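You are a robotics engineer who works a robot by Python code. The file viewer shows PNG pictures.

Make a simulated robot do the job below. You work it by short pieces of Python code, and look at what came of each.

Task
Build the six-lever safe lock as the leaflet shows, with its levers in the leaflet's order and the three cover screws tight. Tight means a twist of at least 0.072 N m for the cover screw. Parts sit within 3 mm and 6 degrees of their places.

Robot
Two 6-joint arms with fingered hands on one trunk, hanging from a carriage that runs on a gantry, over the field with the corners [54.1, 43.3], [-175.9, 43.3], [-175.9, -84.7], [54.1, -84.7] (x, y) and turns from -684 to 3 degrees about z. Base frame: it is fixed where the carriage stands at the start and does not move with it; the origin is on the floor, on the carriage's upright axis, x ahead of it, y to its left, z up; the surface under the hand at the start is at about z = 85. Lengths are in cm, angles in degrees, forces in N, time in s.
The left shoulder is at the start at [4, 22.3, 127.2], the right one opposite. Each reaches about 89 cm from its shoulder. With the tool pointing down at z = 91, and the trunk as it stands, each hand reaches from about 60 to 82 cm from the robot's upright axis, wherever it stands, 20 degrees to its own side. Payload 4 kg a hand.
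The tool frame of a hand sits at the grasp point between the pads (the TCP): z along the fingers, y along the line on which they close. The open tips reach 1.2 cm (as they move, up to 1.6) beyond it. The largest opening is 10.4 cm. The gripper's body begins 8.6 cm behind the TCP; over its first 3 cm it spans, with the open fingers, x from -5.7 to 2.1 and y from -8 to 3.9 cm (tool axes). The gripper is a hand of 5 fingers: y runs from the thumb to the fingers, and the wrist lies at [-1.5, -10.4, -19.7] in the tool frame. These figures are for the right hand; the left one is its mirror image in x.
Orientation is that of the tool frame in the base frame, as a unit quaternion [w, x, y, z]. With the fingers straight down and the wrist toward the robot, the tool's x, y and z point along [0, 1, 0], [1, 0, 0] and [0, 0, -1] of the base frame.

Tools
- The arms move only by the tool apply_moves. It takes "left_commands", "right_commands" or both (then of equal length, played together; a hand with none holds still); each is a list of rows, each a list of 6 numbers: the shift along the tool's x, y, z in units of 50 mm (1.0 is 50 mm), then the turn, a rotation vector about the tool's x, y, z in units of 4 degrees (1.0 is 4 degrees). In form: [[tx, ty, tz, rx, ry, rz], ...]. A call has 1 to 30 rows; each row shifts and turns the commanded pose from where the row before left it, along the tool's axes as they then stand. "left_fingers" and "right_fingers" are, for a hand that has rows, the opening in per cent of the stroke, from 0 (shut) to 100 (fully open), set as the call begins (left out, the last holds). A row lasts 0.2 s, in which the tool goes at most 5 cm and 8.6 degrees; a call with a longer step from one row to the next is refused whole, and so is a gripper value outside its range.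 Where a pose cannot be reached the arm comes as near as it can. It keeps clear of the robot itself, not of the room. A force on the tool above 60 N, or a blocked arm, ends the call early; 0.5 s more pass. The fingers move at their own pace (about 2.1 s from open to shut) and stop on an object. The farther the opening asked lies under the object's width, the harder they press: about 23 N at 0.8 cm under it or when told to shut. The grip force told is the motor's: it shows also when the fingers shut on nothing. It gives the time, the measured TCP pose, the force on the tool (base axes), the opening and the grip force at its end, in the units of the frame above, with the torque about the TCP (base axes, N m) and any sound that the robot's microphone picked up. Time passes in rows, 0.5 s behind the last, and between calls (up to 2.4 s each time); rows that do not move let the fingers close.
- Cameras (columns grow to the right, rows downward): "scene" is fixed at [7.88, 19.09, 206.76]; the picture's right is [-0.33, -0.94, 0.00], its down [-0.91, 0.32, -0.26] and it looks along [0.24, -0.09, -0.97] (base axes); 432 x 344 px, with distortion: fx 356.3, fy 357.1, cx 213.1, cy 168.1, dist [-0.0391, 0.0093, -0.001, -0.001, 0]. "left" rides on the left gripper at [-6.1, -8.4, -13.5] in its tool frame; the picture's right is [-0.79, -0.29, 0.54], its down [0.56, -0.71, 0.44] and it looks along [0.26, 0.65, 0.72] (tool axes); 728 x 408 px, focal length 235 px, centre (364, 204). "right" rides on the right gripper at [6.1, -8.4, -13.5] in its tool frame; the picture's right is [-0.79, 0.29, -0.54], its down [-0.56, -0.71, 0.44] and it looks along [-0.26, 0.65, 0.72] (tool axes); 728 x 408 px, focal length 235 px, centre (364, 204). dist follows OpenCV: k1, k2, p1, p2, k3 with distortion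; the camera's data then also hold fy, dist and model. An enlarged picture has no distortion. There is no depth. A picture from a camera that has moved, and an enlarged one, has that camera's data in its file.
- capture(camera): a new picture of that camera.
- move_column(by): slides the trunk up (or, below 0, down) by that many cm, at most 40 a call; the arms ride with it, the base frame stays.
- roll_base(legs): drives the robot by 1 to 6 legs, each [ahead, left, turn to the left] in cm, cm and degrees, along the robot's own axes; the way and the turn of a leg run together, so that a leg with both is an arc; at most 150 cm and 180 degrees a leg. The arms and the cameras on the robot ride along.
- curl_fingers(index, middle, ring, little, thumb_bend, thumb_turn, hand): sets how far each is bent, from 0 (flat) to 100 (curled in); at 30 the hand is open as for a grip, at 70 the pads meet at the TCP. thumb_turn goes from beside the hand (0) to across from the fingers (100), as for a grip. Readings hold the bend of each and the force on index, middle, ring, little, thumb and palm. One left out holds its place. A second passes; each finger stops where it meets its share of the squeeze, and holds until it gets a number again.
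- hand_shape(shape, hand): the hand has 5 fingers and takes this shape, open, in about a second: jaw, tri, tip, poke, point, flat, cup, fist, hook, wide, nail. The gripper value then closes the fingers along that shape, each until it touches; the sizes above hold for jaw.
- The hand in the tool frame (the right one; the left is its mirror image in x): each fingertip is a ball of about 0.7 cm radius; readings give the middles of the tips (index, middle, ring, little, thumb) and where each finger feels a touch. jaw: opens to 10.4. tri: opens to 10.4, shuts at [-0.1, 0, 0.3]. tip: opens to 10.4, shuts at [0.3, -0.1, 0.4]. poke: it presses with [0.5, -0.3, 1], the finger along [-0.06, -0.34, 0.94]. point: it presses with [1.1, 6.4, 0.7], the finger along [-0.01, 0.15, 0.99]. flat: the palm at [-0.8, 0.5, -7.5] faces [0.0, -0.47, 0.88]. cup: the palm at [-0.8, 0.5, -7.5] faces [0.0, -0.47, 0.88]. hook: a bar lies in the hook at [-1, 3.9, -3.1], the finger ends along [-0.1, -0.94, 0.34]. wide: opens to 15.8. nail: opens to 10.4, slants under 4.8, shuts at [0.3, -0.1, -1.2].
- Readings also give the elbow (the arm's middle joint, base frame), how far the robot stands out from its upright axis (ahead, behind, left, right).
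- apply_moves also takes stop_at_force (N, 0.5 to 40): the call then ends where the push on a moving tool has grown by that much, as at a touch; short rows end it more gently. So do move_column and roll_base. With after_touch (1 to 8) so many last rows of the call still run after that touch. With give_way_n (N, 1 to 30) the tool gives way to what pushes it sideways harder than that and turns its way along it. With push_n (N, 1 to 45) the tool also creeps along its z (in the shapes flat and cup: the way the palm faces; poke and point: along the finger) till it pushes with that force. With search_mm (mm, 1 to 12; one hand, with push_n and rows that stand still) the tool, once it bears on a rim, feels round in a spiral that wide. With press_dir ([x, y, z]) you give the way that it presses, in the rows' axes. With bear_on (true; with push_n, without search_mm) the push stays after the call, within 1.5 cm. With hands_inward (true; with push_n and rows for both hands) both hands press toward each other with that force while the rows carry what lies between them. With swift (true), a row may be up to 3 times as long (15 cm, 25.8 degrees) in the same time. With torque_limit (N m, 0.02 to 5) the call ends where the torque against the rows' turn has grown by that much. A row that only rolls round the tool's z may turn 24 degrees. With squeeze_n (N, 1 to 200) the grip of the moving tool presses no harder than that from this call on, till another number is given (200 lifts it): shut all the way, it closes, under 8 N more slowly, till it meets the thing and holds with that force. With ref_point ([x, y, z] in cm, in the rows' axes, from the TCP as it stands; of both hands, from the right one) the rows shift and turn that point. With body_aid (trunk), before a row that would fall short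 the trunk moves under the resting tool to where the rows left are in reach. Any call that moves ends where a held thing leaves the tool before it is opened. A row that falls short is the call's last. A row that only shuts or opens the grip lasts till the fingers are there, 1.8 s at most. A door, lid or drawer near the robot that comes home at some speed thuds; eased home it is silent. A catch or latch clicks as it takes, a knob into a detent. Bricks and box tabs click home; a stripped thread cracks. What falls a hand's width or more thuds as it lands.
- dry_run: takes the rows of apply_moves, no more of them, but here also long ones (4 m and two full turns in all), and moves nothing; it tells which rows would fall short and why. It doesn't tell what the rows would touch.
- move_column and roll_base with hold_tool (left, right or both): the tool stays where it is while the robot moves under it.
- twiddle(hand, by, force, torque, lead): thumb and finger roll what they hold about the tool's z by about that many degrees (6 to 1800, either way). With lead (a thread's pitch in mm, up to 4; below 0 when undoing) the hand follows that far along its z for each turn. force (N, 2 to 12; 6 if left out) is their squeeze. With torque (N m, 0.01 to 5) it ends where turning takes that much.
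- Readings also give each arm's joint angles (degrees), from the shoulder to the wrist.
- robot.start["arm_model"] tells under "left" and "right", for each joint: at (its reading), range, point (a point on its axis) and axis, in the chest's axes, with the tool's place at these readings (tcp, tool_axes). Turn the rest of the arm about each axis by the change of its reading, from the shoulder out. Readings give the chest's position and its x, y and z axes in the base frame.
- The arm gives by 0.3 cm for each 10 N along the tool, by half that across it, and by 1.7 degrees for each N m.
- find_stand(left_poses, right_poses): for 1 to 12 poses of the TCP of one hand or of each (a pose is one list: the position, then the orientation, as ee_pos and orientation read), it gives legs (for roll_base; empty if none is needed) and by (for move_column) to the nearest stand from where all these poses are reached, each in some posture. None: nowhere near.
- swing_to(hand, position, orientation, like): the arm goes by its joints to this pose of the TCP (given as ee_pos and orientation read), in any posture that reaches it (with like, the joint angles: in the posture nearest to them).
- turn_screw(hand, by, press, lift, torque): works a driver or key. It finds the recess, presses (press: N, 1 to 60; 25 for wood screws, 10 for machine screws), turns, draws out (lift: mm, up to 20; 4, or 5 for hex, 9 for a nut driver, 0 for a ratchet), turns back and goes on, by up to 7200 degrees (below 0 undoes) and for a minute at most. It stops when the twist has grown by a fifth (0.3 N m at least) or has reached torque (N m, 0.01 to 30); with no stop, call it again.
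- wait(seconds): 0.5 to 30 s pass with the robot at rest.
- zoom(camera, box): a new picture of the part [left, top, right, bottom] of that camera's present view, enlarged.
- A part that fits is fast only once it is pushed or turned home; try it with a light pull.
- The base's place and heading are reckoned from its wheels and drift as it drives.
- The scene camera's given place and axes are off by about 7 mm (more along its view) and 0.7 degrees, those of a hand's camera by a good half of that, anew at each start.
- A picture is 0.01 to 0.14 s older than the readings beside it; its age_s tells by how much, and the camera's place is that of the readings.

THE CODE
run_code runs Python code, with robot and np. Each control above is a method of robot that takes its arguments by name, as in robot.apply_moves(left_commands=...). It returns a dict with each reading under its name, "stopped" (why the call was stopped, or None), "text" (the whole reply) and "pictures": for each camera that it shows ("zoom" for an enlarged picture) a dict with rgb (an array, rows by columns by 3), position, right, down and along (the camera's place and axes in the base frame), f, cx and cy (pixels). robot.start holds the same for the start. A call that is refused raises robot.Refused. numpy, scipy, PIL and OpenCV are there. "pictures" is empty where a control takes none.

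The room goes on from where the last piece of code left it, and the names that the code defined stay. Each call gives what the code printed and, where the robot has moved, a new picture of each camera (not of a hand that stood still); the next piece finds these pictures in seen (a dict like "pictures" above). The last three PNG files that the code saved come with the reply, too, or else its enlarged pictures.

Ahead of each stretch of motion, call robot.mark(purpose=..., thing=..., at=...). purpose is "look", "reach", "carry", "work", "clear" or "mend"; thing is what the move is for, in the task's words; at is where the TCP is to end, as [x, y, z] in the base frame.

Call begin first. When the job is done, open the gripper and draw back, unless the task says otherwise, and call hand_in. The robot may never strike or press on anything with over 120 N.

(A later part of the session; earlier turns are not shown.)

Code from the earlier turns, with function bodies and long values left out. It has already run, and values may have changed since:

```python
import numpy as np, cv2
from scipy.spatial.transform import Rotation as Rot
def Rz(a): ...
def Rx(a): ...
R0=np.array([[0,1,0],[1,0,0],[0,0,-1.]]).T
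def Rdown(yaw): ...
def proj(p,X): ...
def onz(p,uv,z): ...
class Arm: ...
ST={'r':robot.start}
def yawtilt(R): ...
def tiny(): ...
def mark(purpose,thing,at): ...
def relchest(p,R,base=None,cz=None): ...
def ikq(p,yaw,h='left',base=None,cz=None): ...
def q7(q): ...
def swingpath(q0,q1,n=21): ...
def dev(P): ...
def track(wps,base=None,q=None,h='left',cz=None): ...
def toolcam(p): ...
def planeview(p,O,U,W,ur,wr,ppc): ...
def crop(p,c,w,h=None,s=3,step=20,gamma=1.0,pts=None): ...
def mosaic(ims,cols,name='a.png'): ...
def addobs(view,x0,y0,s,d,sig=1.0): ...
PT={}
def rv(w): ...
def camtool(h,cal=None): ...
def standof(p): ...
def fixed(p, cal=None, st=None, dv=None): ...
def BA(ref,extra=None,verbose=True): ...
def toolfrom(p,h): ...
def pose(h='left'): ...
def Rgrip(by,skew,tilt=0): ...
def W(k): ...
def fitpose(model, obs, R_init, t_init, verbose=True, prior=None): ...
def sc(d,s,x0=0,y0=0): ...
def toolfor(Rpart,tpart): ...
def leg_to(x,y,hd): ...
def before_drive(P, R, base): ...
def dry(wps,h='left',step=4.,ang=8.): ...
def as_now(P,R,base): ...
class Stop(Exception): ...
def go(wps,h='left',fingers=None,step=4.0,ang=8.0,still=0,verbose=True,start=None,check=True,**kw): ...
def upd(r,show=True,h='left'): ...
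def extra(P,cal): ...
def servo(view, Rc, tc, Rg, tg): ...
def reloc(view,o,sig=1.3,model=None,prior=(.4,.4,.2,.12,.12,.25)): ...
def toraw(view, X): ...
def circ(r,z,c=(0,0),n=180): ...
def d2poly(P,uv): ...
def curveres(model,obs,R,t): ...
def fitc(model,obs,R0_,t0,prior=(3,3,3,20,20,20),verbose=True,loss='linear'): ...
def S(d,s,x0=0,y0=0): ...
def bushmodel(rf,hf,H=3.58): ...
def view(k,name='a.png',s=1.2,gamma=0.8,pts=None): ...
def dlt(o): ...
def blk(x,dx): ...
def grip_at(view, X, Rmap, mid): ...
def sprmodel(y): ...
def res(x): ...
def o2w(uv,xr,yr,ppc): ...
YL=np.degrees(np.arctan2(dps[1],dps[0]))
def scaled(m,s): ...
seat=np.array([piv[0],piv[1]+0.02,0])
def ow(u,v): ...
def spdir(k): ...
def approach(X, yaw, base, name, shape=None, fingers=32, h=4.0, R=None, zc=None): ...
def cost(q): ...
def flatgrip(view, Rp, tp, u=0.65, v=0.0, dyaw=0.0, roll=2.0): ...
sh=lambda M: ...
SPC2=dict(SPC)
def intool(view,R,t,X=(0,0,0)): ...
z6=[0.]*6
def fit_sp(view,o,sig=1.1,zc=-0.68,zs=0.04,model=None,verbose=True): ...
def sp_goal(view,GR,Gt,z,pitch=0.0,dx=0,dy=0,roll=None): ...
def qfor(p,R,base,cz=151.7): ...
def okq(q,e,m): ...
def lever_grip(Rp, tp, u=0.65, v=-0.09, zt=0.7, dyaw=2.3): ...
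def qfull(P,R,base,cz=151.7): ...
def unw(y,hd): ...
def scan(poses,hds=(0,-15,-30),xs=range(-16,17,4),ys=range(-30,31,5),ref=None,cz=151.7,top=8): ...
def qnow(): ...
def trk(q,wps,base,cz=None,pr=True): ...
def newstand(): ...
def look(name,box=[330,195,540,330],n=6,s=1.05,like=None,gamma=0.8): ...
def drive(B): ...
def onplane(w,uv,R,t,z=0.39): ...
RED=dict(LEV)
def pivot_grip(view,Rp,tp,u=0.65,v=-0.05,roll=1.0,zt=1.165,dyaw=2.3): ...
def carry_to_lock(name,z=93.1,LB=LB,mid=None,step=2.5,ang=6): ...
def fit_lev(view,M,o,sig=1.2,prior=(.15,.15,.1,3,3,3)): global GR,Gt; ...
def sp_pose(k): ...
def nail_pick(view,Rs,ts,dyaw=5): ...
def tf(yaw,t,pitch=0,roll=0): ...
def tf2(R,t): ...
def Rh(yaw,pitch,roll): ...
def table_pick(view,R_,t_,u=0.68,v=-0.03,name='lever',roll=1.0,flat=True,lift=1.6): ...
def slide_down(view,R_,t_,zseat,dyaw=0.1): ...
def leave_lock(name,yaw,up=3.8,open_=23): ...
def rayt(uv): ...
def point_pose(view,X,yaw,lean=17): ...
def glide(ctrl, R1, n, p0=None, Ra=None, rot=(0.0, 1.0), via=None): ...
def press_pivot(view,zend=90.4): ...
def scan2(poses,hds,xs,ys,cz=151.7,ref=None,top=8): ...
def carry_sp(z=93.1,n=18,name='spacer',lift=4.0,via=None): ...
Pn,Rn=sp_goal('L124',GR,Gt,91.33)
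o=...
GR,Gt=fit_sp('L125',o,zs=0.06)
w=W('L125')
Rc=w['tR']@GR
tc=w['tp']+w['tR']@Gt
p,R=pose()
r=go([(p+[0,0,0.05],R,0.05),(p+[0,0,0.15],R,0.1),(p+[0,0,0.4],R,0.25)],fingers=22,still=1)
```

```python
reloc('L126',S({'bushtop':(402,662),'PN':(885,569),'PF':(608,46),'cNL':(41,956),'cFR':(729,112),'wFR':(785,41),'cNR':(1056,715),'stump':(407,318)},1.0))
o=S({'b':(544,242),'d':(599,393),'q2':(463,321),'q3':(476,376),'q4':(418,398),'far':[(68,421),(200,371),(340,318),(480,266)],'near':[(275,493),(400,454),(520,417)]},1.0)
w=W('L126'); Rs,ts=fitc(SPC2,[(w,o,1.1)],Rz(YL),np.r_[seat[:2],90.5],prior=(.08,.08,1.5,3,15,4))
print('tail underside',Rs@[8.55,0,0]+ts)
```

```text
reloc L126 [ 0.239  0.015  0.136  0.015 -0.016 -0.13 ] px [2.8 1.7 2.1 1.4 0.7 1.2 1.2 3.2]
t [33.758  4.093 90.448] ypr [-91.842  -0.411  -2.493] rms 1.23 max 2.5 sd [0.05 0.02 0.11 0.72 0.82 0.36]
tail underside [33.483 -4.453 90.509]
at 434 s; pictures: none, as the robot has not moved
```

```python
for k,uv,z in (('y t1',(545,208),90.27),('y t2',(582,221),90.27),('y t3',(652,390),90.27),('y b2',(480,494),90.27),('s b',(544,242),90.45),('s d',(599,393),90.45),('s q2',(463,321),90.45),('s q3',(476,376),90.45),('s q4',(418,398),90.45),('far',(68,421),90.45),('near',(275,493),90.45)):
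    print(k,np.ravel(onz(w,uv,z)).round(2))
pOr=(np.array([46.1,43.6,87.4]),Rdown(-70)); pOr2=(np.array([46.1,43.6,92]),Rdown(-70))
scan2([pOr,pOr2],(-15,-25),range(-6,13,3),range(-17,8,3),cz=147.3,ref=(-3,-23,-15))
```

```text
y t1 [35.28 -4.61 90.27]
y t2 [34.88 -5.   90.27]
y t3 [32.35 -4.99 90.27]
y b2 [31.82 -2.55 90.27]
s b [34.7  -4.45 90.45]
s d [32.47 -4.4  90.45]
s q2 [34.04 -3.06 90.45]
s q3 [33.24 -3.   90.45]
s q4 [33.24 -2.17 90.45]
far [34.88  3.3  90.45]
near [32.67  0.12 90.45]
(34, (6, -11, -15), 54, [[3.0, 52.0, 36.0, 101.0, -74.0, -116.0], [-14.0, 61.0, 56.0, 114.0, -67.0, -106.0]])
(41, (3, -8, -15), 54, [[3.0, 50.0, 43.0, 97.0, -72.0, -109.0], [-10.0, 59.0, 60.0, 107.0, -67.0, -99.0]])
(46, (6, -8, -15), 54, [[-8.0, 53.0, 53.0, 105.0, -67.0, -107.0], [-20.0, 62.0, 66.0, 115.0, -61.0, -101.0]])
(29, (12, -14, -15), 54, [[-8.0, 55.0, 38.0, 111.0, -73.0, -121.0], [-20.0, 56.0, 31.0, -56.0, 75.0, 44.0]])
(44, (0, -5, -15), 54, [[6.0, 48.0, 46.0, 92.0, -71.0, -103.0], [-5.0, 55.0, 62.0, 100.0, -68.0, -94.0]])
(22, (0, -8, -25), 54, [[3.0, 54.0, 24.0, 108.0, -73.0, -120.0], [-15.0, 55.0, 26.0, -55.0, 73.0, 50.0]])
(49, (3, -5, -15), 54, [[-5.0, 51.0, 56.0, 99.0, -66.0, -101.0], [-15.0, 59.0, 69.0, 107.0, -61.0, -94.0]])
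(41, (9, -8, -15), 54, [[-17.0, 56.0, 59.0, 112.0, -62.0, -107.0], [-25.0, 57.0, 48.0, -56.0, 65.0, 55.0]])
at 434 s; pictures: none, as the robot has not moved
```

```python
B2=(3,-8,-15)
Ro=Rz(-162); to=np.array([46.8,43.8,86.45])
Rg=Ro@Rz(92.3)@R0@Rx(1.0); Pg=Ro@[0.8,-0.03,0]+to-Rg@[0,0,1.0]; print(Pg,yawtilt(Rg))
Ph=Pg+[0,0,4.8]
Pb,Rb=before_drive(Ph,Rg,B2); p,R=pose(); print(Pb)
p1=p+[0,0,0.8]
wps=[(p1,R,0.8)]+glide([p1+[0,0,5.0],[34,10,96.5],Pb+[-2,-6,2],Pb],Rb,13,p0=p1,Ra=R,rot=(0.2,1.0))
trk(qnow(),wps,ST['r']['robot x, y, heading'])
mark('clear','spacer',p1+[0,0,3]); mark('reach','orange lever',Pg)
r=go(wps,ang=8.5)
if r['stopped']: raise Stop('stopped')
r=upd(robot.hand_shape(shape='tri',hand='left'))
r=drive(B2)
r=go(glide([Pg+[0,0,3.5],Pg+[0,0,1.9]],Rg,7),fingers=28,ang=8.5,still=1); print(r['left_fingertips'],r['left_joint angles'])
look('L127',[310,160,540,330],n=5,s=1.1)
```

```text
[46.036 43.565 87.45 ] [-69.7   1.    0. ]
[39.856 28.555 92.25 ]
q [-12.  59.  63. 107. -65. -97.] margin 14 J2min 6 err 0.00 ymax 39 maxstep 34
t=438.3 stop=None pos=[39.95, 28.47, 92.34] ypr=[-69.3   0.9  -0.4] F=[-1.4, 0.2, 0.3] open=2.26 grip=0.0
  | stops so far: 1
t=439.2 stop=None pos=[39.96, 28.46, 92.33] ypr=[-69.4   1.   -0.3] F=[-0.4, 0.2, -0.5] open=9.58 grip=0.0
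  | stops so far: 1
t=441.0 stop=None pos=[46.22, 43.64, 92.32] ypr=[-69.7   1.   -0.3] F=[-0.3, -0.6, -1.0] open=9.75 grip=0.1
  | stops so far: 1
base [3.22, -7.65, -15.2]
t=443.3 stop=None pos=[46.07, 43.32, 89.41] ypr=[-69.4   0.9  -0.4] F=[0.1, 1.1, 0.8] open=2.99 grip=0.1
  | stops so far: 1
[[-0.65, 2.28, 0.33], [1.02, 2.16, 0.38], [2.58, -0.88, -5.62], [4.14, -0.98, -6.19], [-0.07, -2.16, 0.28]] [-6.3, 54.2, 0.0, 55.7, 102.0, -67.4, -100.7]
at 443 s; pictures: scene, right, left, a.png
```

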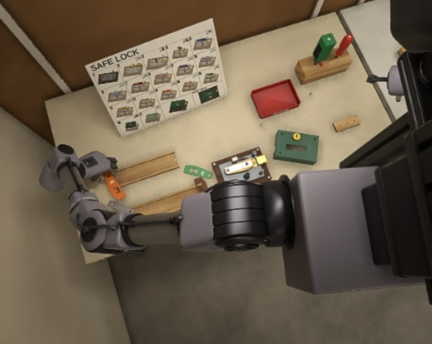

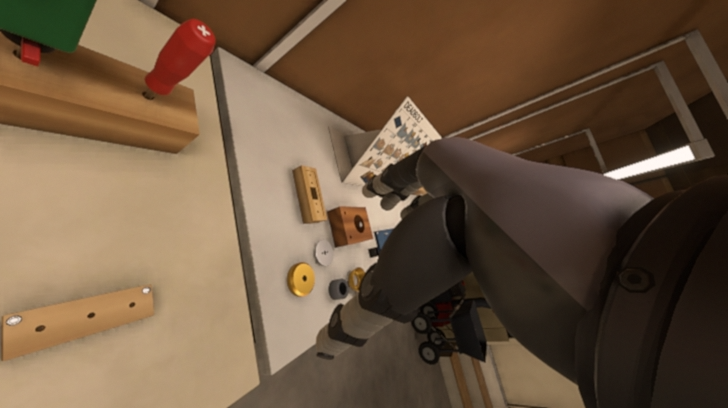

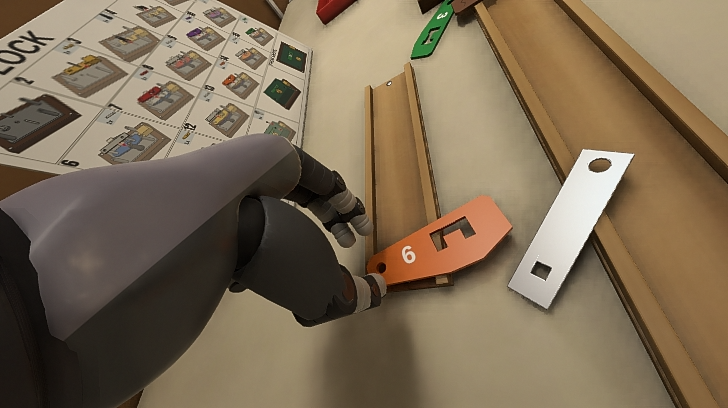

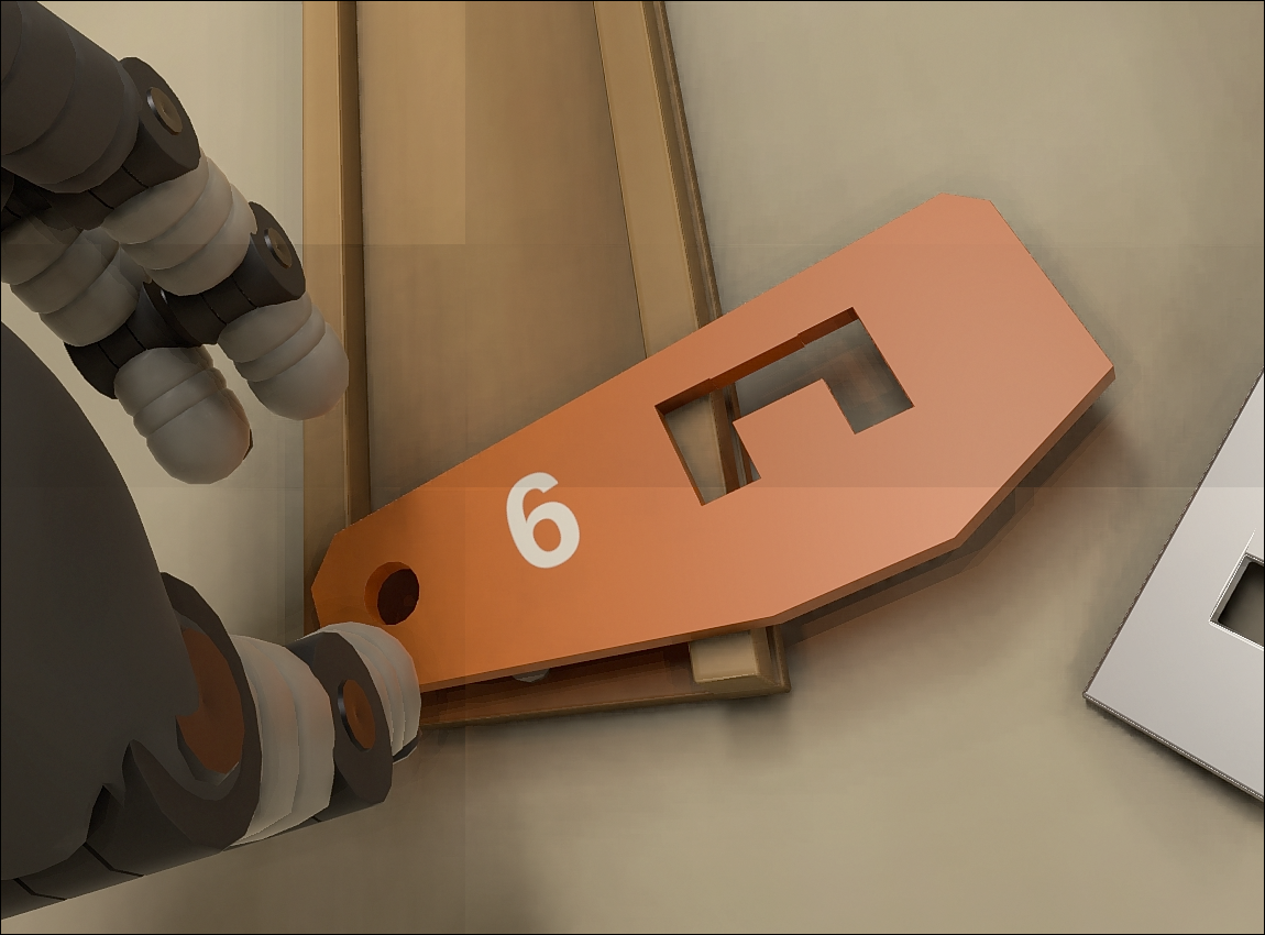

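```python
o=S({'c':(392,593),'p4':(334,533),'p3':(311,586),'t1':(941,193),'t2':(989,200),'t3':(1114,368),'g2':(853,307),'g1':(914,407),'g4':(654,406),'g3':(703,505)},1.1)
w=W('L127'); ORA={k:v for k,v in RED.items() if k not in('b1','b2')}
R_,t_=fitc(ORA,[(w,o,1.2)],Ro,to,prior=(1,1,.3,8,1,1))
for k,uv in (('b2',(952,540)),('b1',(772,617))): print(k,onplane(w,np.array(uv)/1.1,R_,t_))
print('rib in lever frame',onplane(w,np.array([(302,20),(304,520),(338,20),(347,510),(594,5),(645,345),(650,5),(707,315)])/1.1,R_,t_,0.0))
print('rib world',onplane(w,np.array([(302,20),(304,520),(338,20),(347,510),(594,5),(645,345),(650,5),(707,315)])/1.1,np.eye(3),np.zeros(3),t_[2]))
look('L128',[490,130,650,330],n=5,s=1.0)
```

```text
t [46.043 43.613 86.463] ypr [-164.147    0.336    2.529] rms 0.87 max 1.9 sd [0.01 0.01 0.03 0.79 0.43 0.15]
b2 [[ 6.75 -2.31  0.39]]
b1 [[ 4.55 -2.31  0.39]]
rib in lever frame [[ 1.57 10.83 -0.  ]
 [-1.2   1.78 -0.  ]
 [ 2.22 10.32  0.  ]
 [-0.46  1.6  -0.  ]
 [ 6.25  7.46  0.  ]
 [ 4.58  1.76 -0.  ]
 [ 6.98  6.87 -0.  ]
 [ 5.51  1.74 -0.  ]]
rib world [[47.78 32.31 86.46]
 [47.73 42.19 86.46]
 [46.98 32.66 86.46]
 [46.97 42.17 86.46]
 [42.15 34.49 86.46]
 [42.13 40.64 86.46]
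 [41.26 34.89 86.46]
 [41.23 40.42 86.46]]
at 443 s; pictures: a.png
```

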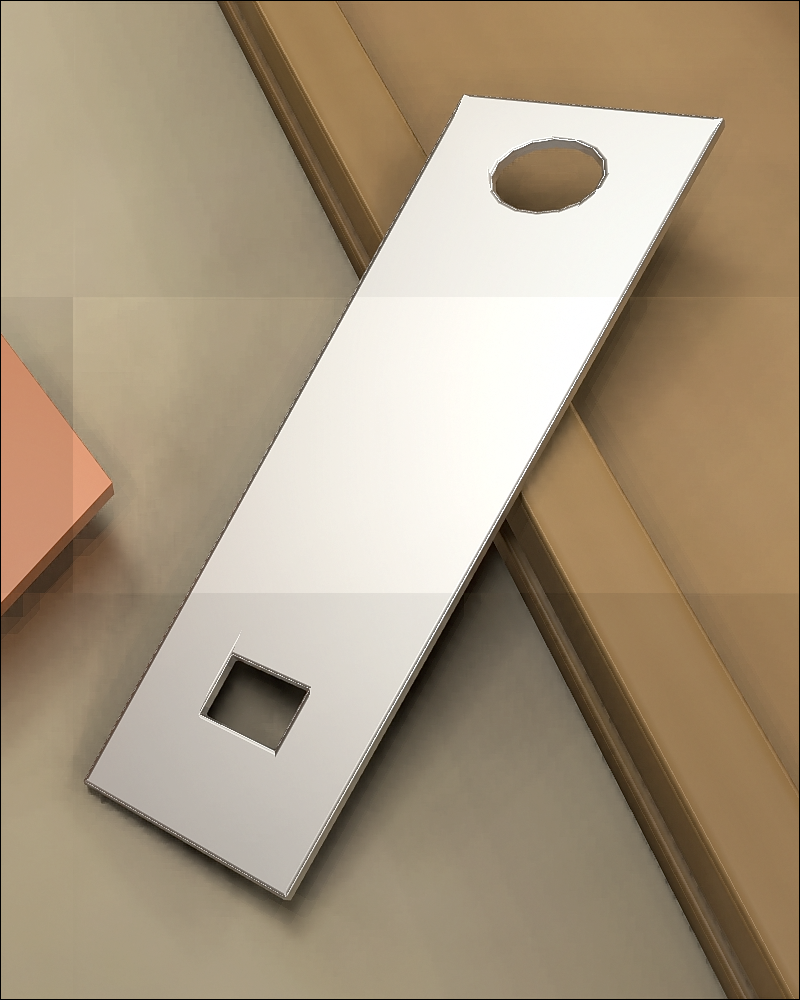

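```python
Rq=Rz(Rot.from_matrix(R_).as_euler('ZYX',degrees=True)[0])
Pg,Rg=pivot_grip('L127',Rq,t_,u=0.62,v=-0.03,roll=1.5,zt=1.0); print(Pg,yawtilt(Rg))
mark('reach','orange lever',Pg)
r=go([(Pg+[0,0,0.5],Rg,0.6),(Pg+[0,0,-0.15],Rg,0.16)],ang=3,stop_at_force=2.5); print(r['left_finger forces'])
look('L129',[310,160,540,330],n=5,s=1.1)
```

```text
[45.447 43.448 87.463] [-71.847   1.5     0.   ]
t=445.9 stop=stopped in row 8 (left hand): the force on the tool changed by as much as was asked; the commanded pose now lies on the row's line, as far along as the tool got pos=[45.42, 43.63, 87.4] ypr=[-71.8   1.7   0.3] F=[-0.4, -0.4, 2.5] open=2.99 grip=0.1
  | left_touch: [-, [1.01, 1.97, 1.19], -, -, -]
  | stops so far: 1
  | stopped in row 8 (left hand): the force on the tool changed by as much as was asked; the commanded pose now lies on the row's line, as far along as the tool got
[0.0, 1.8, 0.1, 0.0, 0.0, 0.0]
at 446 s; pictures: scene, left, a.png
```

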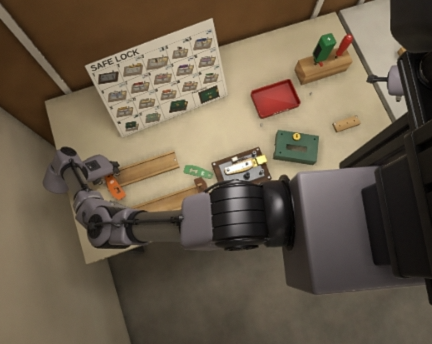

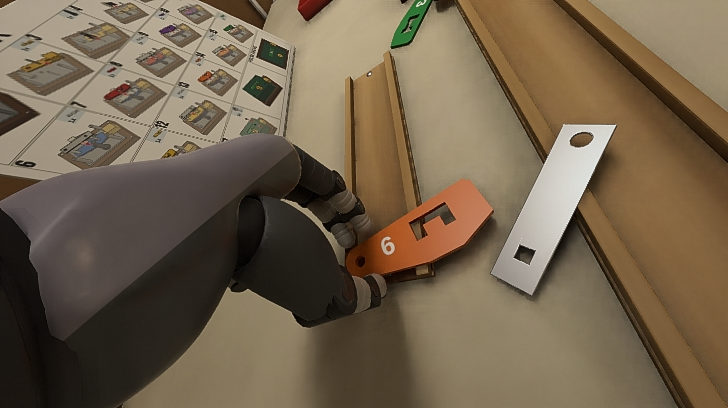

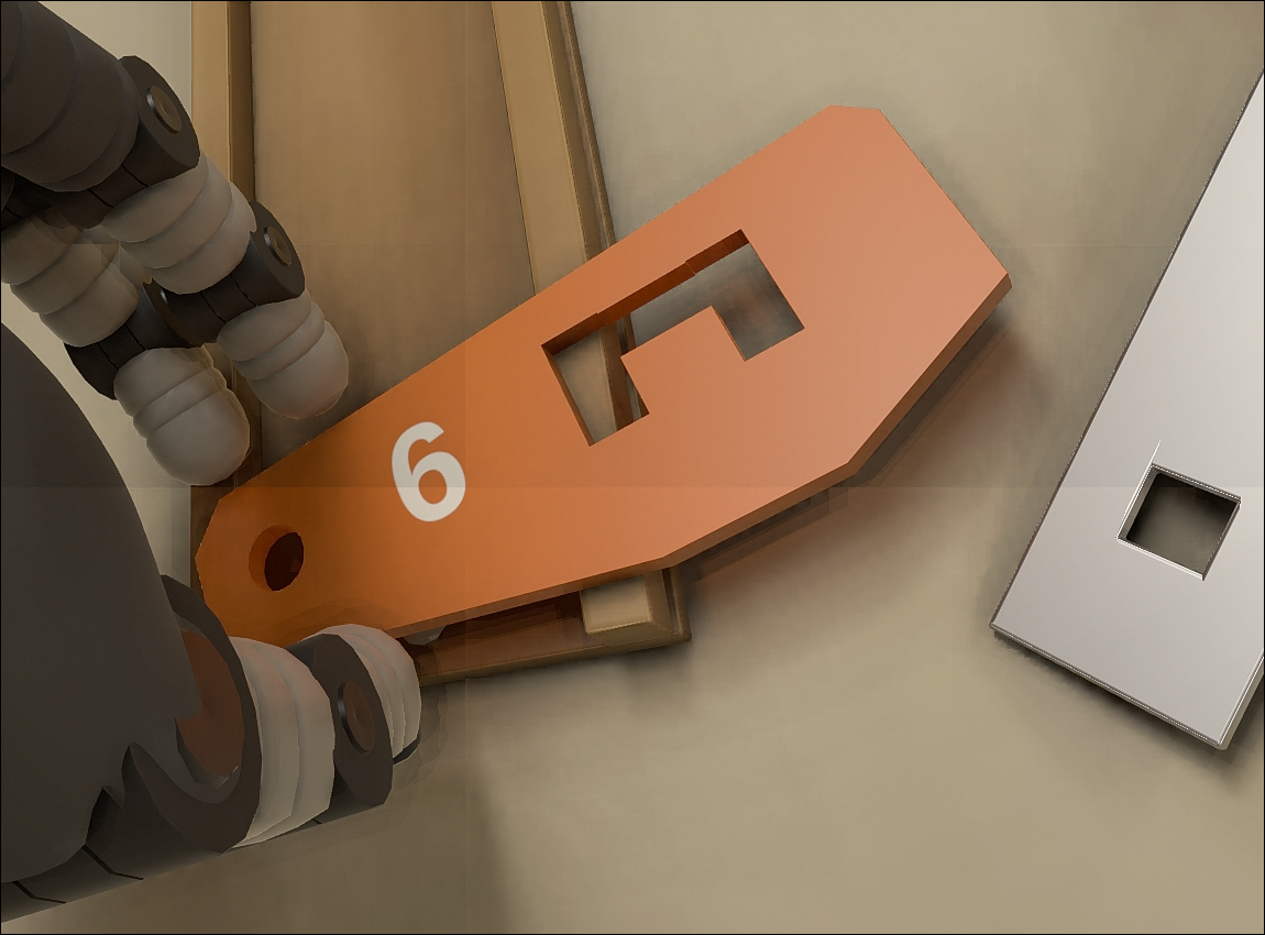

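```python
o=S({'c':(276,557),'p4':(219,499),'p3':(196,553),'t1':(829,105),'t2':(878,109),'t3':(1008,272),'g2':(741,229),'g1':(804,328),'g4':(541,346),'g3':(590,446)},1.1)
w=W('L129'); R_,t_=fitc(ORA,[(w,o,1.2)],R_,t_,prior=(1,1,.3,8,1,1.5))
Gt,GR=intool('L129',R_,t_); print(Gt,Rot.from_matrix(R0@GR).as_euler('ZYX',degrees=True))
for X in ([-.4,1.2,0],[1.4,1.27,0],[0.6,-1.5,0]): print(intool('L129',R_,t_,X)[0].round(2))
ORA['b2']=np.array([6.75,-2.31,.39]); ORA['b1']=np.array([4.55,-2.31,.39])
```

```text
t [46.13  43.68  86.429] ypr [-164.536    0.241    1.445] rms 1.04 max 2.6 sd [0.01 0.01 0.02 0.64 0.35 0.16]
[0.615 0.142 0.97 ] [-92.541  -0.138   3.151]
[0.96 1.36 0.9 ]
[-0.84  1.35  0.9 ]
[ 0.08 -1.38  1.05]
at 446 s; pictures: none, as the robot has not moved
```

```python
r=upd(robot.apply_moves(left_commands=[z6]*8,left_fingers=0,squeeze_n=11,push_n=3)); print(r['left_fingertips'],r['left_finger forces'])
f=r['left_finger forces']
if min(f[0],f[1],f[4])>=0.8 and r['left_opening']>1.0:
    p,R=pose(); mark('carry','orange lever',[33.7,3.5,92])
    r=go([(p+[0,0,0.4],R,0.2),(p+[0,0,1.2],R,0.4)],still=1); print(r['left_fingertips'],r['left_finger forces'])
look('L130',[310,160,540,330],n=5,s=1.1)
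```

```text
t=448.3 stop=None pos=[45.34, 43.64, 87.53] ypr=[-71.8   1.7   0.3] F=[0.15, -0.02, 3.28] open=1.84 grip=10.7
  | left_touch: [[-0.84, 1.14, 1.02], [0.63, 1.09, 1.05], -, -, [-0.37, -1.62, 1.18]]
  | stops so far: 1
[[-0.7, 1.23, 0.36], [1.0, 1.34, 0.32], [2.63, -0.52, -6.53], [4.28, -0.79, -6.95], [0.0, -1.35, 0.18]] [3.5, 4.6, 0.1, 0.1, 7.1, 0.0]
t=450.2 stop=stopped in row 5 (left hand): the held thing left the tool; the commanded pose is now the measured one pos=[45.35, 43.6, 88.46] ypr=[-71.8   1.7   0.3] F=[-0.2, 0.3, 0.8] open=0.79 grip=0.0
  | stops so far: 1
  | stopped in row 5 (left hand): the held thing left the tool; the commanded pose is now the measured one
[[-0.67, 1.19, 0.38], [1.0, 0.86, 0.35], [2.64, -0.7, -5.56], [4.22, -1.06, -6.19], [0.04, -1.13, 0.26]] [0.0, 0.0, 0.1, 0.0, 0.0, 0.0]
at 450 s; pictures: scene, left, a.png
```

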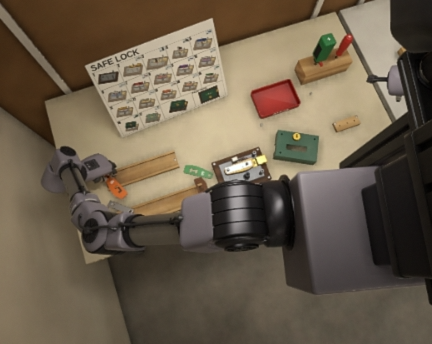

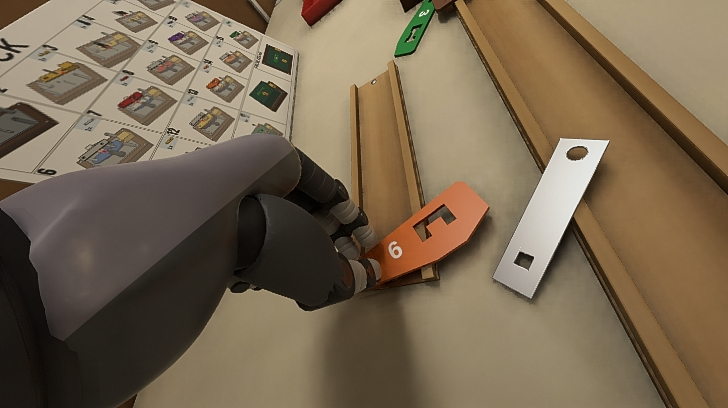

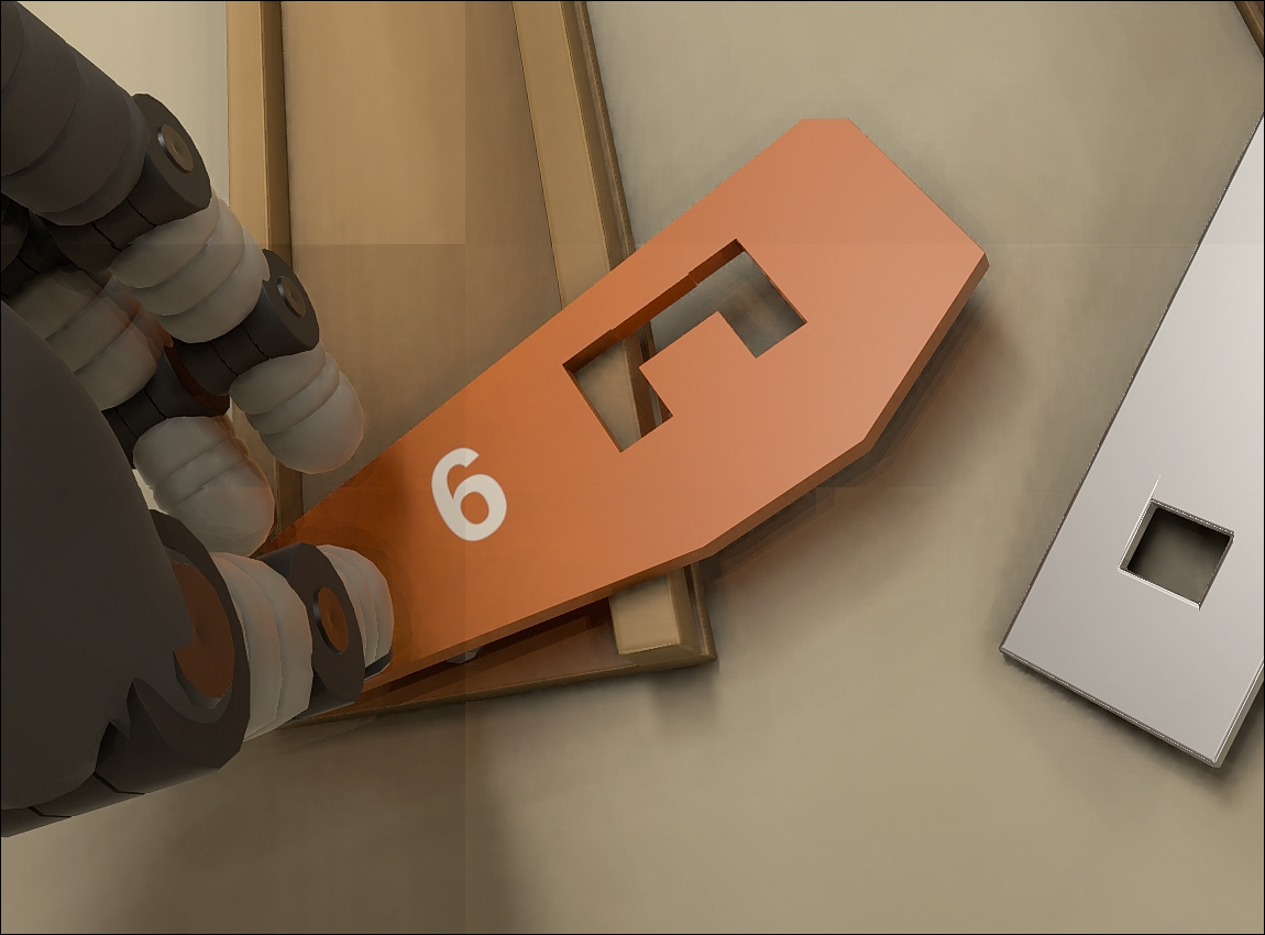

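```python
o=S({'t1':(803,119),'t2':(849,118),'t3':(985,251),'g2':(737,238),'g1':(807,323),'g4':(562,366),'g3':(622,452),'b2':(864,439),'b1':(707,544),'edge':[(275,541),(395,443),(520,343),(660,232)]},1.1)
w=W('L130'); R_,t_=fitc(ORA,[(w,o,1.2)],R_,t_,prior=(1,1,.3,8,5,3))
print('rib in lever frame',onplane(w,np.array([(227,20),(228,190),(264,20),(275,500),(513,5),(561,300),(570,5),(620,255)])/1.1,R_,t_,0.0))
print('rib world',onplane(w,np.array([(227,20),(228,190),(264,20),(275,500),(513,5),(561,300),(570,5),(620,255),(617,652),(680,645)])/1.1,np.eye(3),np.zeros(3),86.45))
for k in ('p1','p2','p3','p4','t1','t3'): print(k,(R_@ORA[k]+t_).round(2))
```

```text
t [45.84  43.898 86.572] ypr [-157.071    0.715    1.763] rms 1.00 max 2.1 sd [0.01 0.04 0.07 0.58 0.38 0.21]
rib in lever frame [[ 2.81 10.83 -0.  ]
 [ 1.27  7.45 -0.  ]
 [ 3.4  10.17 -0.  ]
 [-0.34  1.95 -0.  ]
 [ 6.94  6.64  0.  ]
 [ 4.83  1.77 -0.  ]
 [ 7.6   5.89  0.  ]
 [ 5.85  1.79 -0.  ]]
rib world [[47.75 32.39 86.45]
 [47.8  36.27 86.45]
 [46.91 32.81 86.45]
 [47.04 42.16 86.45]
 [42.11 34.87 86.45]
 [42.12 40.32 86.45]
 [41.19 35.33 86.45]
 [41.18 39.91 86.45]
 [42.15 45.19 86.45]
 [41.37 45.24 86.45]]
p1 [45.92 45.24 86.93]
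p2 [46.7  44.92 86.96]
p3 [47.16 43.83 87.  ]
p4 [46.85 43.05 87.01]
t1 [38.35 39.05 86.9 ]
t3 [36.88 41.52 86.81]
at 450 s; pictures: none, as the robot has not moved
```

```python
R_,t_=fitc(ORA,[(w,o,1.2)],R_,np.r_[t_[:2],86.45],prior=(1,1,.03,8,1,1))
Rq=Rz(Rot.from_matrix(R_).as_euler('ZYX',degrees=True)[0])
Pg,Rg=pivot_grip('L130',Rq,t_,u=1.27,v=-0.26,roll=0.5,zt=0.33); print(Pg,yawtilt(Rg))
mark('mend','orange lever',Pg)
r=go([(Pg+[0,0,1.6],Rg,0.25),(Pg+[0,0,1.15],Rg,0.25)],fingers=31,ang=2.5,still=1); print(r['left_fingertips'],r['left_finger forces'])
look('L131',[310,160,540,330],n=5,s=1.1)
```

```text
t [45.857 43.848 86.471] ypr [-157.272    0.286    2.261] rms 1.06 max 2.0 sd [0.01 0.02 0.03 0.45 0.33 0.15]
[44.586 43.595 86.801] [-64.972   0.5     0.   ]
t=451.9 stop=None pos=[44.59, 43.72, 87.87] ypr=[-64.9   0.7  -0.3] F=[-0.6, 0.4, -0.5] open=3.22 grip=0.0
  | stops so far: 1
[[-0.76, 2.29, 0.39], [1.02, 2.34, 0.39], [2.6, -0.69, -5.52], [4.22, -1.06, -6.19], [-0.01, -2.39, 0.22]] [0.0, 0.0, 0.0, 0.0, 0.0, 0.1]
at 452 s; pictures: scene, left, a.png
```

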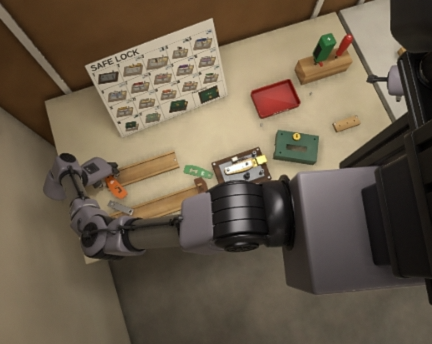

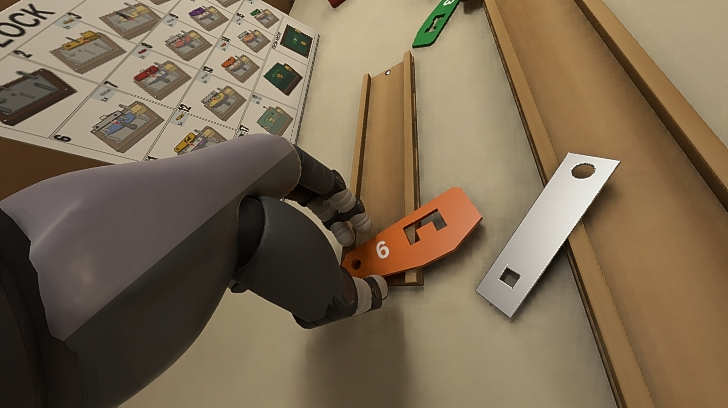

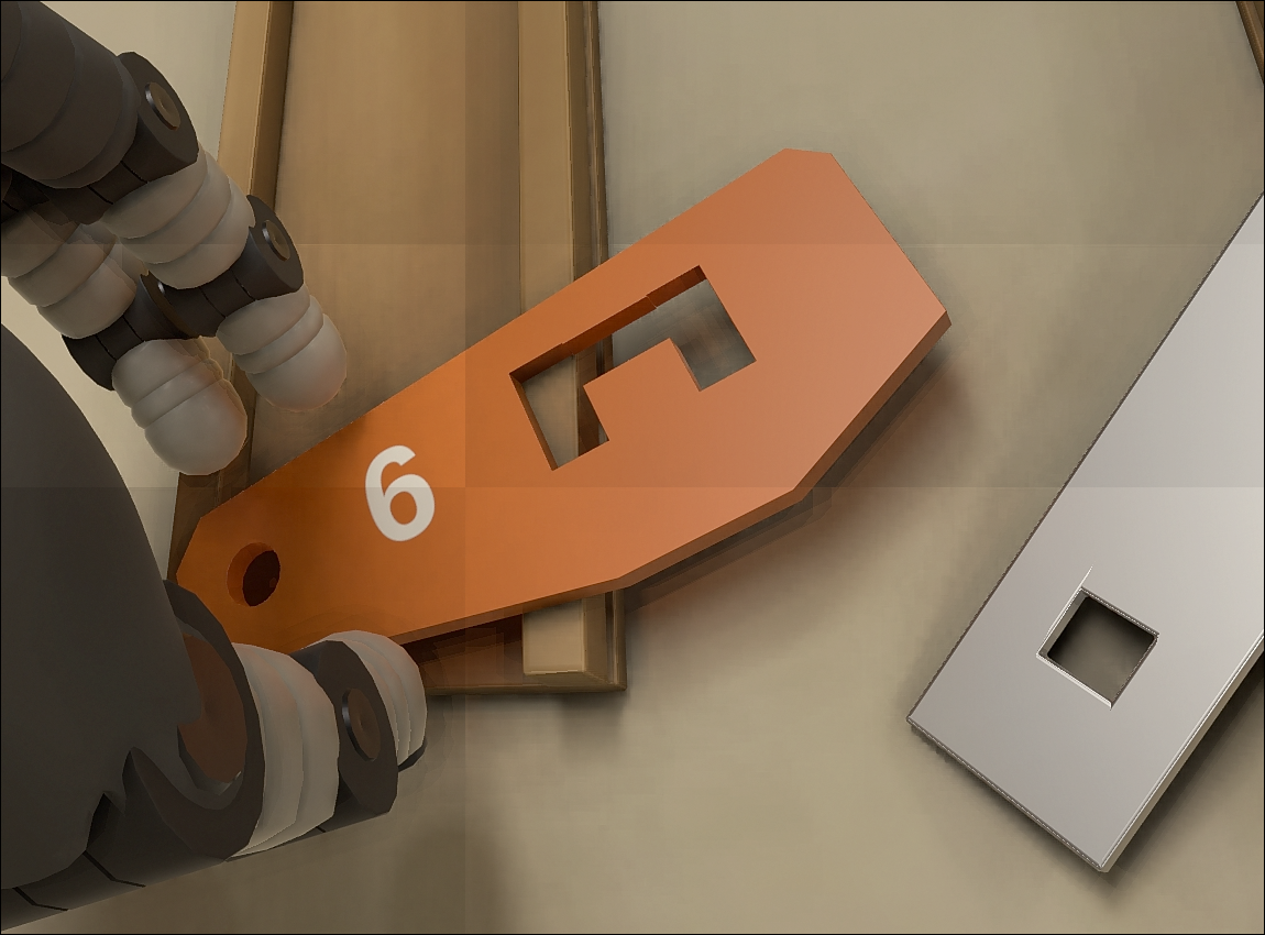

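```python
o=S({'c':(254,574),'p4':(200,518),'p3':(177,572),'t1':(786,148),'t2':(832,153),'t3':(946,309),'g2':(699,265),'g1':(756,361),'g4':(510,374),'g3':(553,470),'b2':(797,489),'b1':(622,577)},1.1)
w=W('L131'); R_,t_=fitc(ORA,[(w,o,1.2)],R_,t_,prior=(1,1,.1,8,1,1))
Gt,GR=intool('L131',R_,t_); print(Gt,Rot.from_matrix(R0@GR).as_euler('ZYX',degrees=True))
print('rib in lever frame',onplane(w,np.array([(270,10),(249,190),(215,490)])/1.1,R_,t_,0.0))
Rq=Rz(Rot.from_matrix(R_).as_euler('ZYX',degrees=True)[0])
for u in (1.27,1.35):
    Rm=Rq@Rz(92.3)@R0@Rx(0.5); P=Rq@[u,-0.26,0]+t_-Rm@[0,0,0.33]
    for i in (0,1,4):
        X=P+Rm@(np.array(ST['r']['left_fingertips'][i])-[0,0,0.2]); print(u,i,X.round(2),(Rq.T@(X-t_)).round(2))
print('rib world',onplane(w,np.array([(270,10),(249,190),(215,490),(524,670),(583,672)])/1.1,np.eye(3),np.zeros(3),t_[2]))
```

```text
t [45.79  43.846 86.391] ypr [-157.298    0.815    1.862] rms 1.09 max 2.7 sd [0.01 0.01 0.02 0.47 0.29 0.12]
[1.254 0.352 1.433] [-92.122   1.201   2.369]
rib in lever frame [[ 3.14  9.6  -0.  ]
 [ 1.63  6.29 -0.  ]
 [-0.45  1.69 -0.  ]]
1.27 0 [44.8  41.2  86.51] [1.94 2.06 0.12]
1.27 1 [46.43 41.91 86.51] [0.16 2.04 0.12]
1.27 4 [43.5  45.76 86.72] [ 1.38 -2.64  0.33]
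1.35 0 [44.72 41.17 86.51] [2.02 2.06 0.12]
1.35 1 [46.36 41.87 86.51] [0.24 2.04 0.12]
1.35 4 [43.43 45.72 86.72] [ 1.46 -2.64  0.33]
rib world [[46.79 33.52 86.39]
 [46.84 37.28 86.39]
 [46.9  42.44 86.39]
 [42.02 45.18 86.39]
 [41.29 45.23 86.39]]
at 452 s; pictures: none, as the robot has not moved
```

```python
C=Rq@[4.65,-0.1,0]+t_; print(C)
def hp(a,u,v,dz=0):
    Rl=Rz(a)@Rq; tl=C+Rz(a)@(t_-C)
    P,R=pivot_grip('L131',Rl,tl,u=u,v=v,roll=0.0,zt=0.38+dz)
    Rm=Rl@Rz(92.3)@R0; Pm=Rl@[u,v,0]+tl-Rm@[0,0,.38]
    print(a,u,'mid',(Pm+Rm@[1.02,2.48,.2]).round(2),'thumb',(Pm+Rm@[0,-2.54,.1]).round(2))
    return P,R
A=[hp(0,1.68,-0.2,0.8),hp(0,1.68,-0.2)]
Bp=[hp(-3,1.68,0.1),hp(-8,1.62,0.14),hp(-14,1.5,0.16),hp(-20,1.3,0.2),hp(-25,1.1,0.25),hp(-29,0.95,0.28)]
trk(qnow(),A+Bp,ST['r']['robot x, y, heading'])
r=go([(A[0][0],A[0][1],0.25),(A[1][0],A[1][1],0.22)],fingers=34,ang=2.5,stop_at_force=2.5); print(r['left_fingertips'],r['left_finger forces'])
if not r['stopped']:
    r=go([(P,R,0.4) for P,R in Bp],ang=3,stop_at_force=3); print(r['left_finger forces'])
look('L132',[310,160,540,330],n=5,s=1.1)
```

```text
[41.462 42.144 86.391]
0 1.68 mid [46.14 41.57 86.57] thumb [43.09 45.68 86.67]
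0 1.68 mid [46.14 41.57 86.57] thumb [43.09 45.68 86.67]
-3 1.68 mid [46.2  41.04 86.57] thumb [43.37 45.31 86.67]
-8 1.62 mid [46.15 40.61 86.57] thumb [43.71 45.11 86.67]
-14 1.5 mid [46.09 40.12 86.57] thumb [44.13 44.86 86.67]
-20 1.3 mid [46.05 39.62 86.57] thumb [44.6  44.53 86.67]
-25 1.1 mid [46.01 39.17 86.57] thumb [44.99 44.19 86.67]
-29 0.95 mid [45.94 38.82 86.57] thumb [45.27 43.89 86.67]
q [  10.   46.   39.   84.  -85. -125.] margin 30 J2min 46 err 0.00 ymax 53 maxstep 5
t=453.8 stop=None pos=[44.25, 43.33, 86.77] ypr=[-64.8   0.2   0.2] F=[0.1, 0.3, 0.9] open=3.55 grip=0.1
  | stops so far: 1
[[-0.8, 2.5, 0.36], [1.04, 2.45, 0.41], [2.6, -0.69, -5.52], [4.22, -1.06, -6.19], [0.0, -2.56, 0.33]] [0.0, 0.1, 0.1, 0.0, 0.1, 0.0]
t=456.6 stop=None pos=[45.25, 41.29, 86.83] ypr=[-93.9  -0.1   0.1] F=[0.4, -1.1, 0.1] open=3.55 grip=0.1
  | stops so far: 1
[0.0, 0.0, 0.0, 0.1, 0.0, 0.0]
at 457 s; pictures: scene, left, a.png
```

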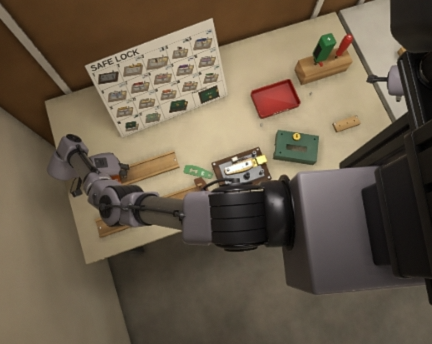

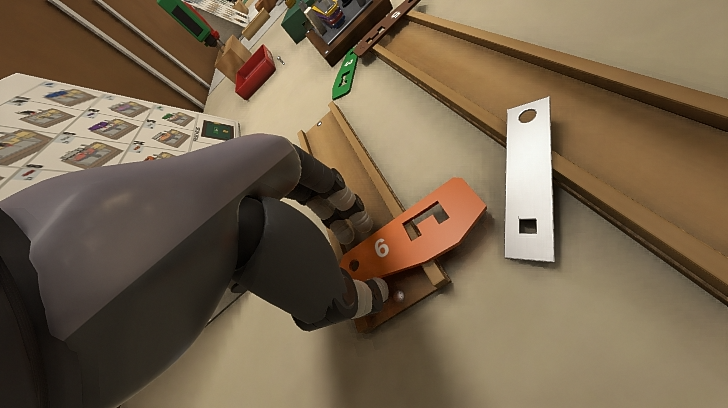

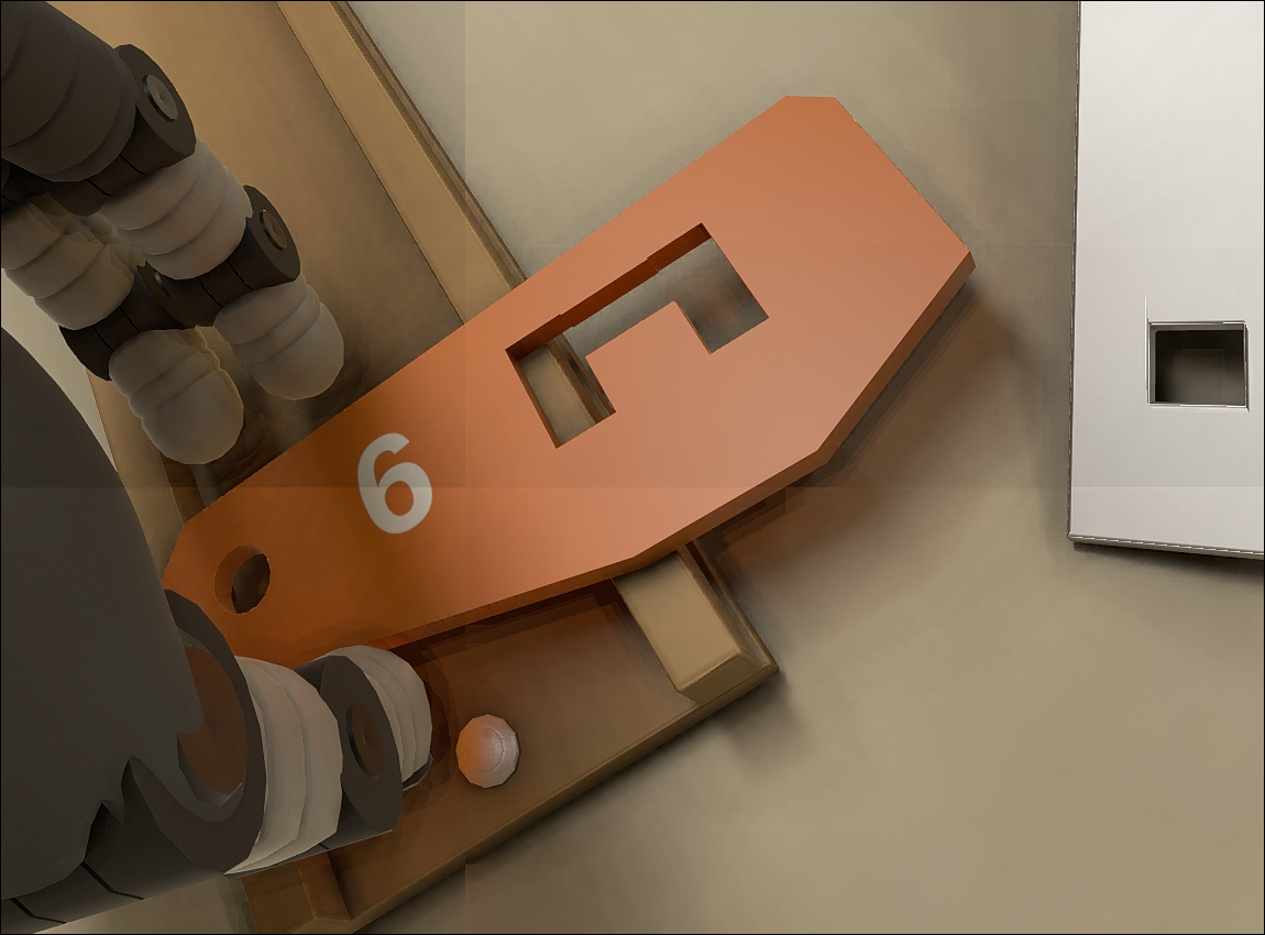

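```python
o=S({'c':(242,579),'p4':(184,525),'p3':(163,580),'t1':(786,96),'t2':(835,98),'t3':(969,249),'g2':(703,222),'g1':(768,318),'g4':(505,350),'g3':(556,448),'b2':(819,451),'b1':(633,558)},1.1)
w=W('L132'); R_,t_=fitc(ORA,[(w,o,1.2)],Rz(-29)@Rq,C+Rz(-29)@(t_-C),prior=(1,1,.1,8,3,2))
Gt,GR=intool('L132',R_,t_); print(Gt,Rot.from_matrix(R0@GR).as_euler('ZYX',degrees=True))
for X in ([-.2,1.2,0.195],[1.6,1.27,0.195],[1.0,-1.55,0.195]): print(intool('L132',R_,t_,X)[0].round(2))
```

```text
t [46.065 41.305 86.402] ypr [176.555   0.379   1.151] rms 1.15 max 2.9 sd [0.   0.01 0.02 0.44 0.2  0.11]
[ 0.906 -0.2    0.446] [-89.417   0.108   0.909]
[1.12 0.99 0.23]
[-0.68  1.08  0.23]
[-0.11 -1.74  0.28]
at 457 s; pictures: none, as the robot has not moved
```

```python
mark('reach','orange lever',pose()[0])
r=upd(robot.apply_moves(left_commands=[[0,-0.03,0.012,0,0,-0.1],[0,-0.03,0.012,0,0,-0.1]]+[z6]*4,left_fingers=0,squeeze_n=10)); print(r['left_fingertips'],r['left_finger forces'])
f=r['left_finger forces']
if min(f[0],f[1],f[4])>=0.8 and r['left_opening']>2.0:
    p,R=pose(); mark('carry','orange lever',[33.7,3.5,92])
    r=go([(p+[0,0,0.4],R,0.2),(p+[0,0,1.8],R,0.7)],still=1); print(r['left_fingertips'],r['left_finger forces'])
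look('L133',[310,160,540,330],n=5,s=1.1)
```

```text
t=458.2 stop=None pos=[45.25, 41.42, 86.73] ypr=[-93.1  -0.1  -0.2] F=[0.31, 0.07, 0.18] open=2.54 grip=10.2
  | left_touch: [[-0.74, 1.42, 0.37], [0.98, 1.31, 0.3], -, -, [-0.06, -1.38, 0.25]]
  | stops so far: 1
[[-0.69, 1.88, 0.39], [1.02, 1.87, 0.32], [2.7, -0.7, -6.19], [4.2, -1.0, -6.75], [0.02, -1.97, 0.22]] [4.8, 3.6, 0.0, 0.1, 8.2, 0.0]
t=459.4 stop=None pos=[45.17, 41.76, 88.45] ypr=[-93.1  -0.   -0.1] F=[0.2, -0.7, -0.3] open=2.54 grip=10.2
  | left_touch: [[-0.71, 1.45, 0.4], [1.05, 1.29, 0.21], -, -, [-0.1, -1.42, 0.31]]
  | stops so far: 1
[[-0.69, 1.88, 0.39], [1.02, 1.87, 0.32], [2.62, -0.53, -6.54], [4.32, -0.79, -7.04], [0.02, -1.97, 0.22]] [4.6, 3.6, 0.1, 0.0, 8.1, 0.0]
at 459 s; pictures: scene, left, a.png
```

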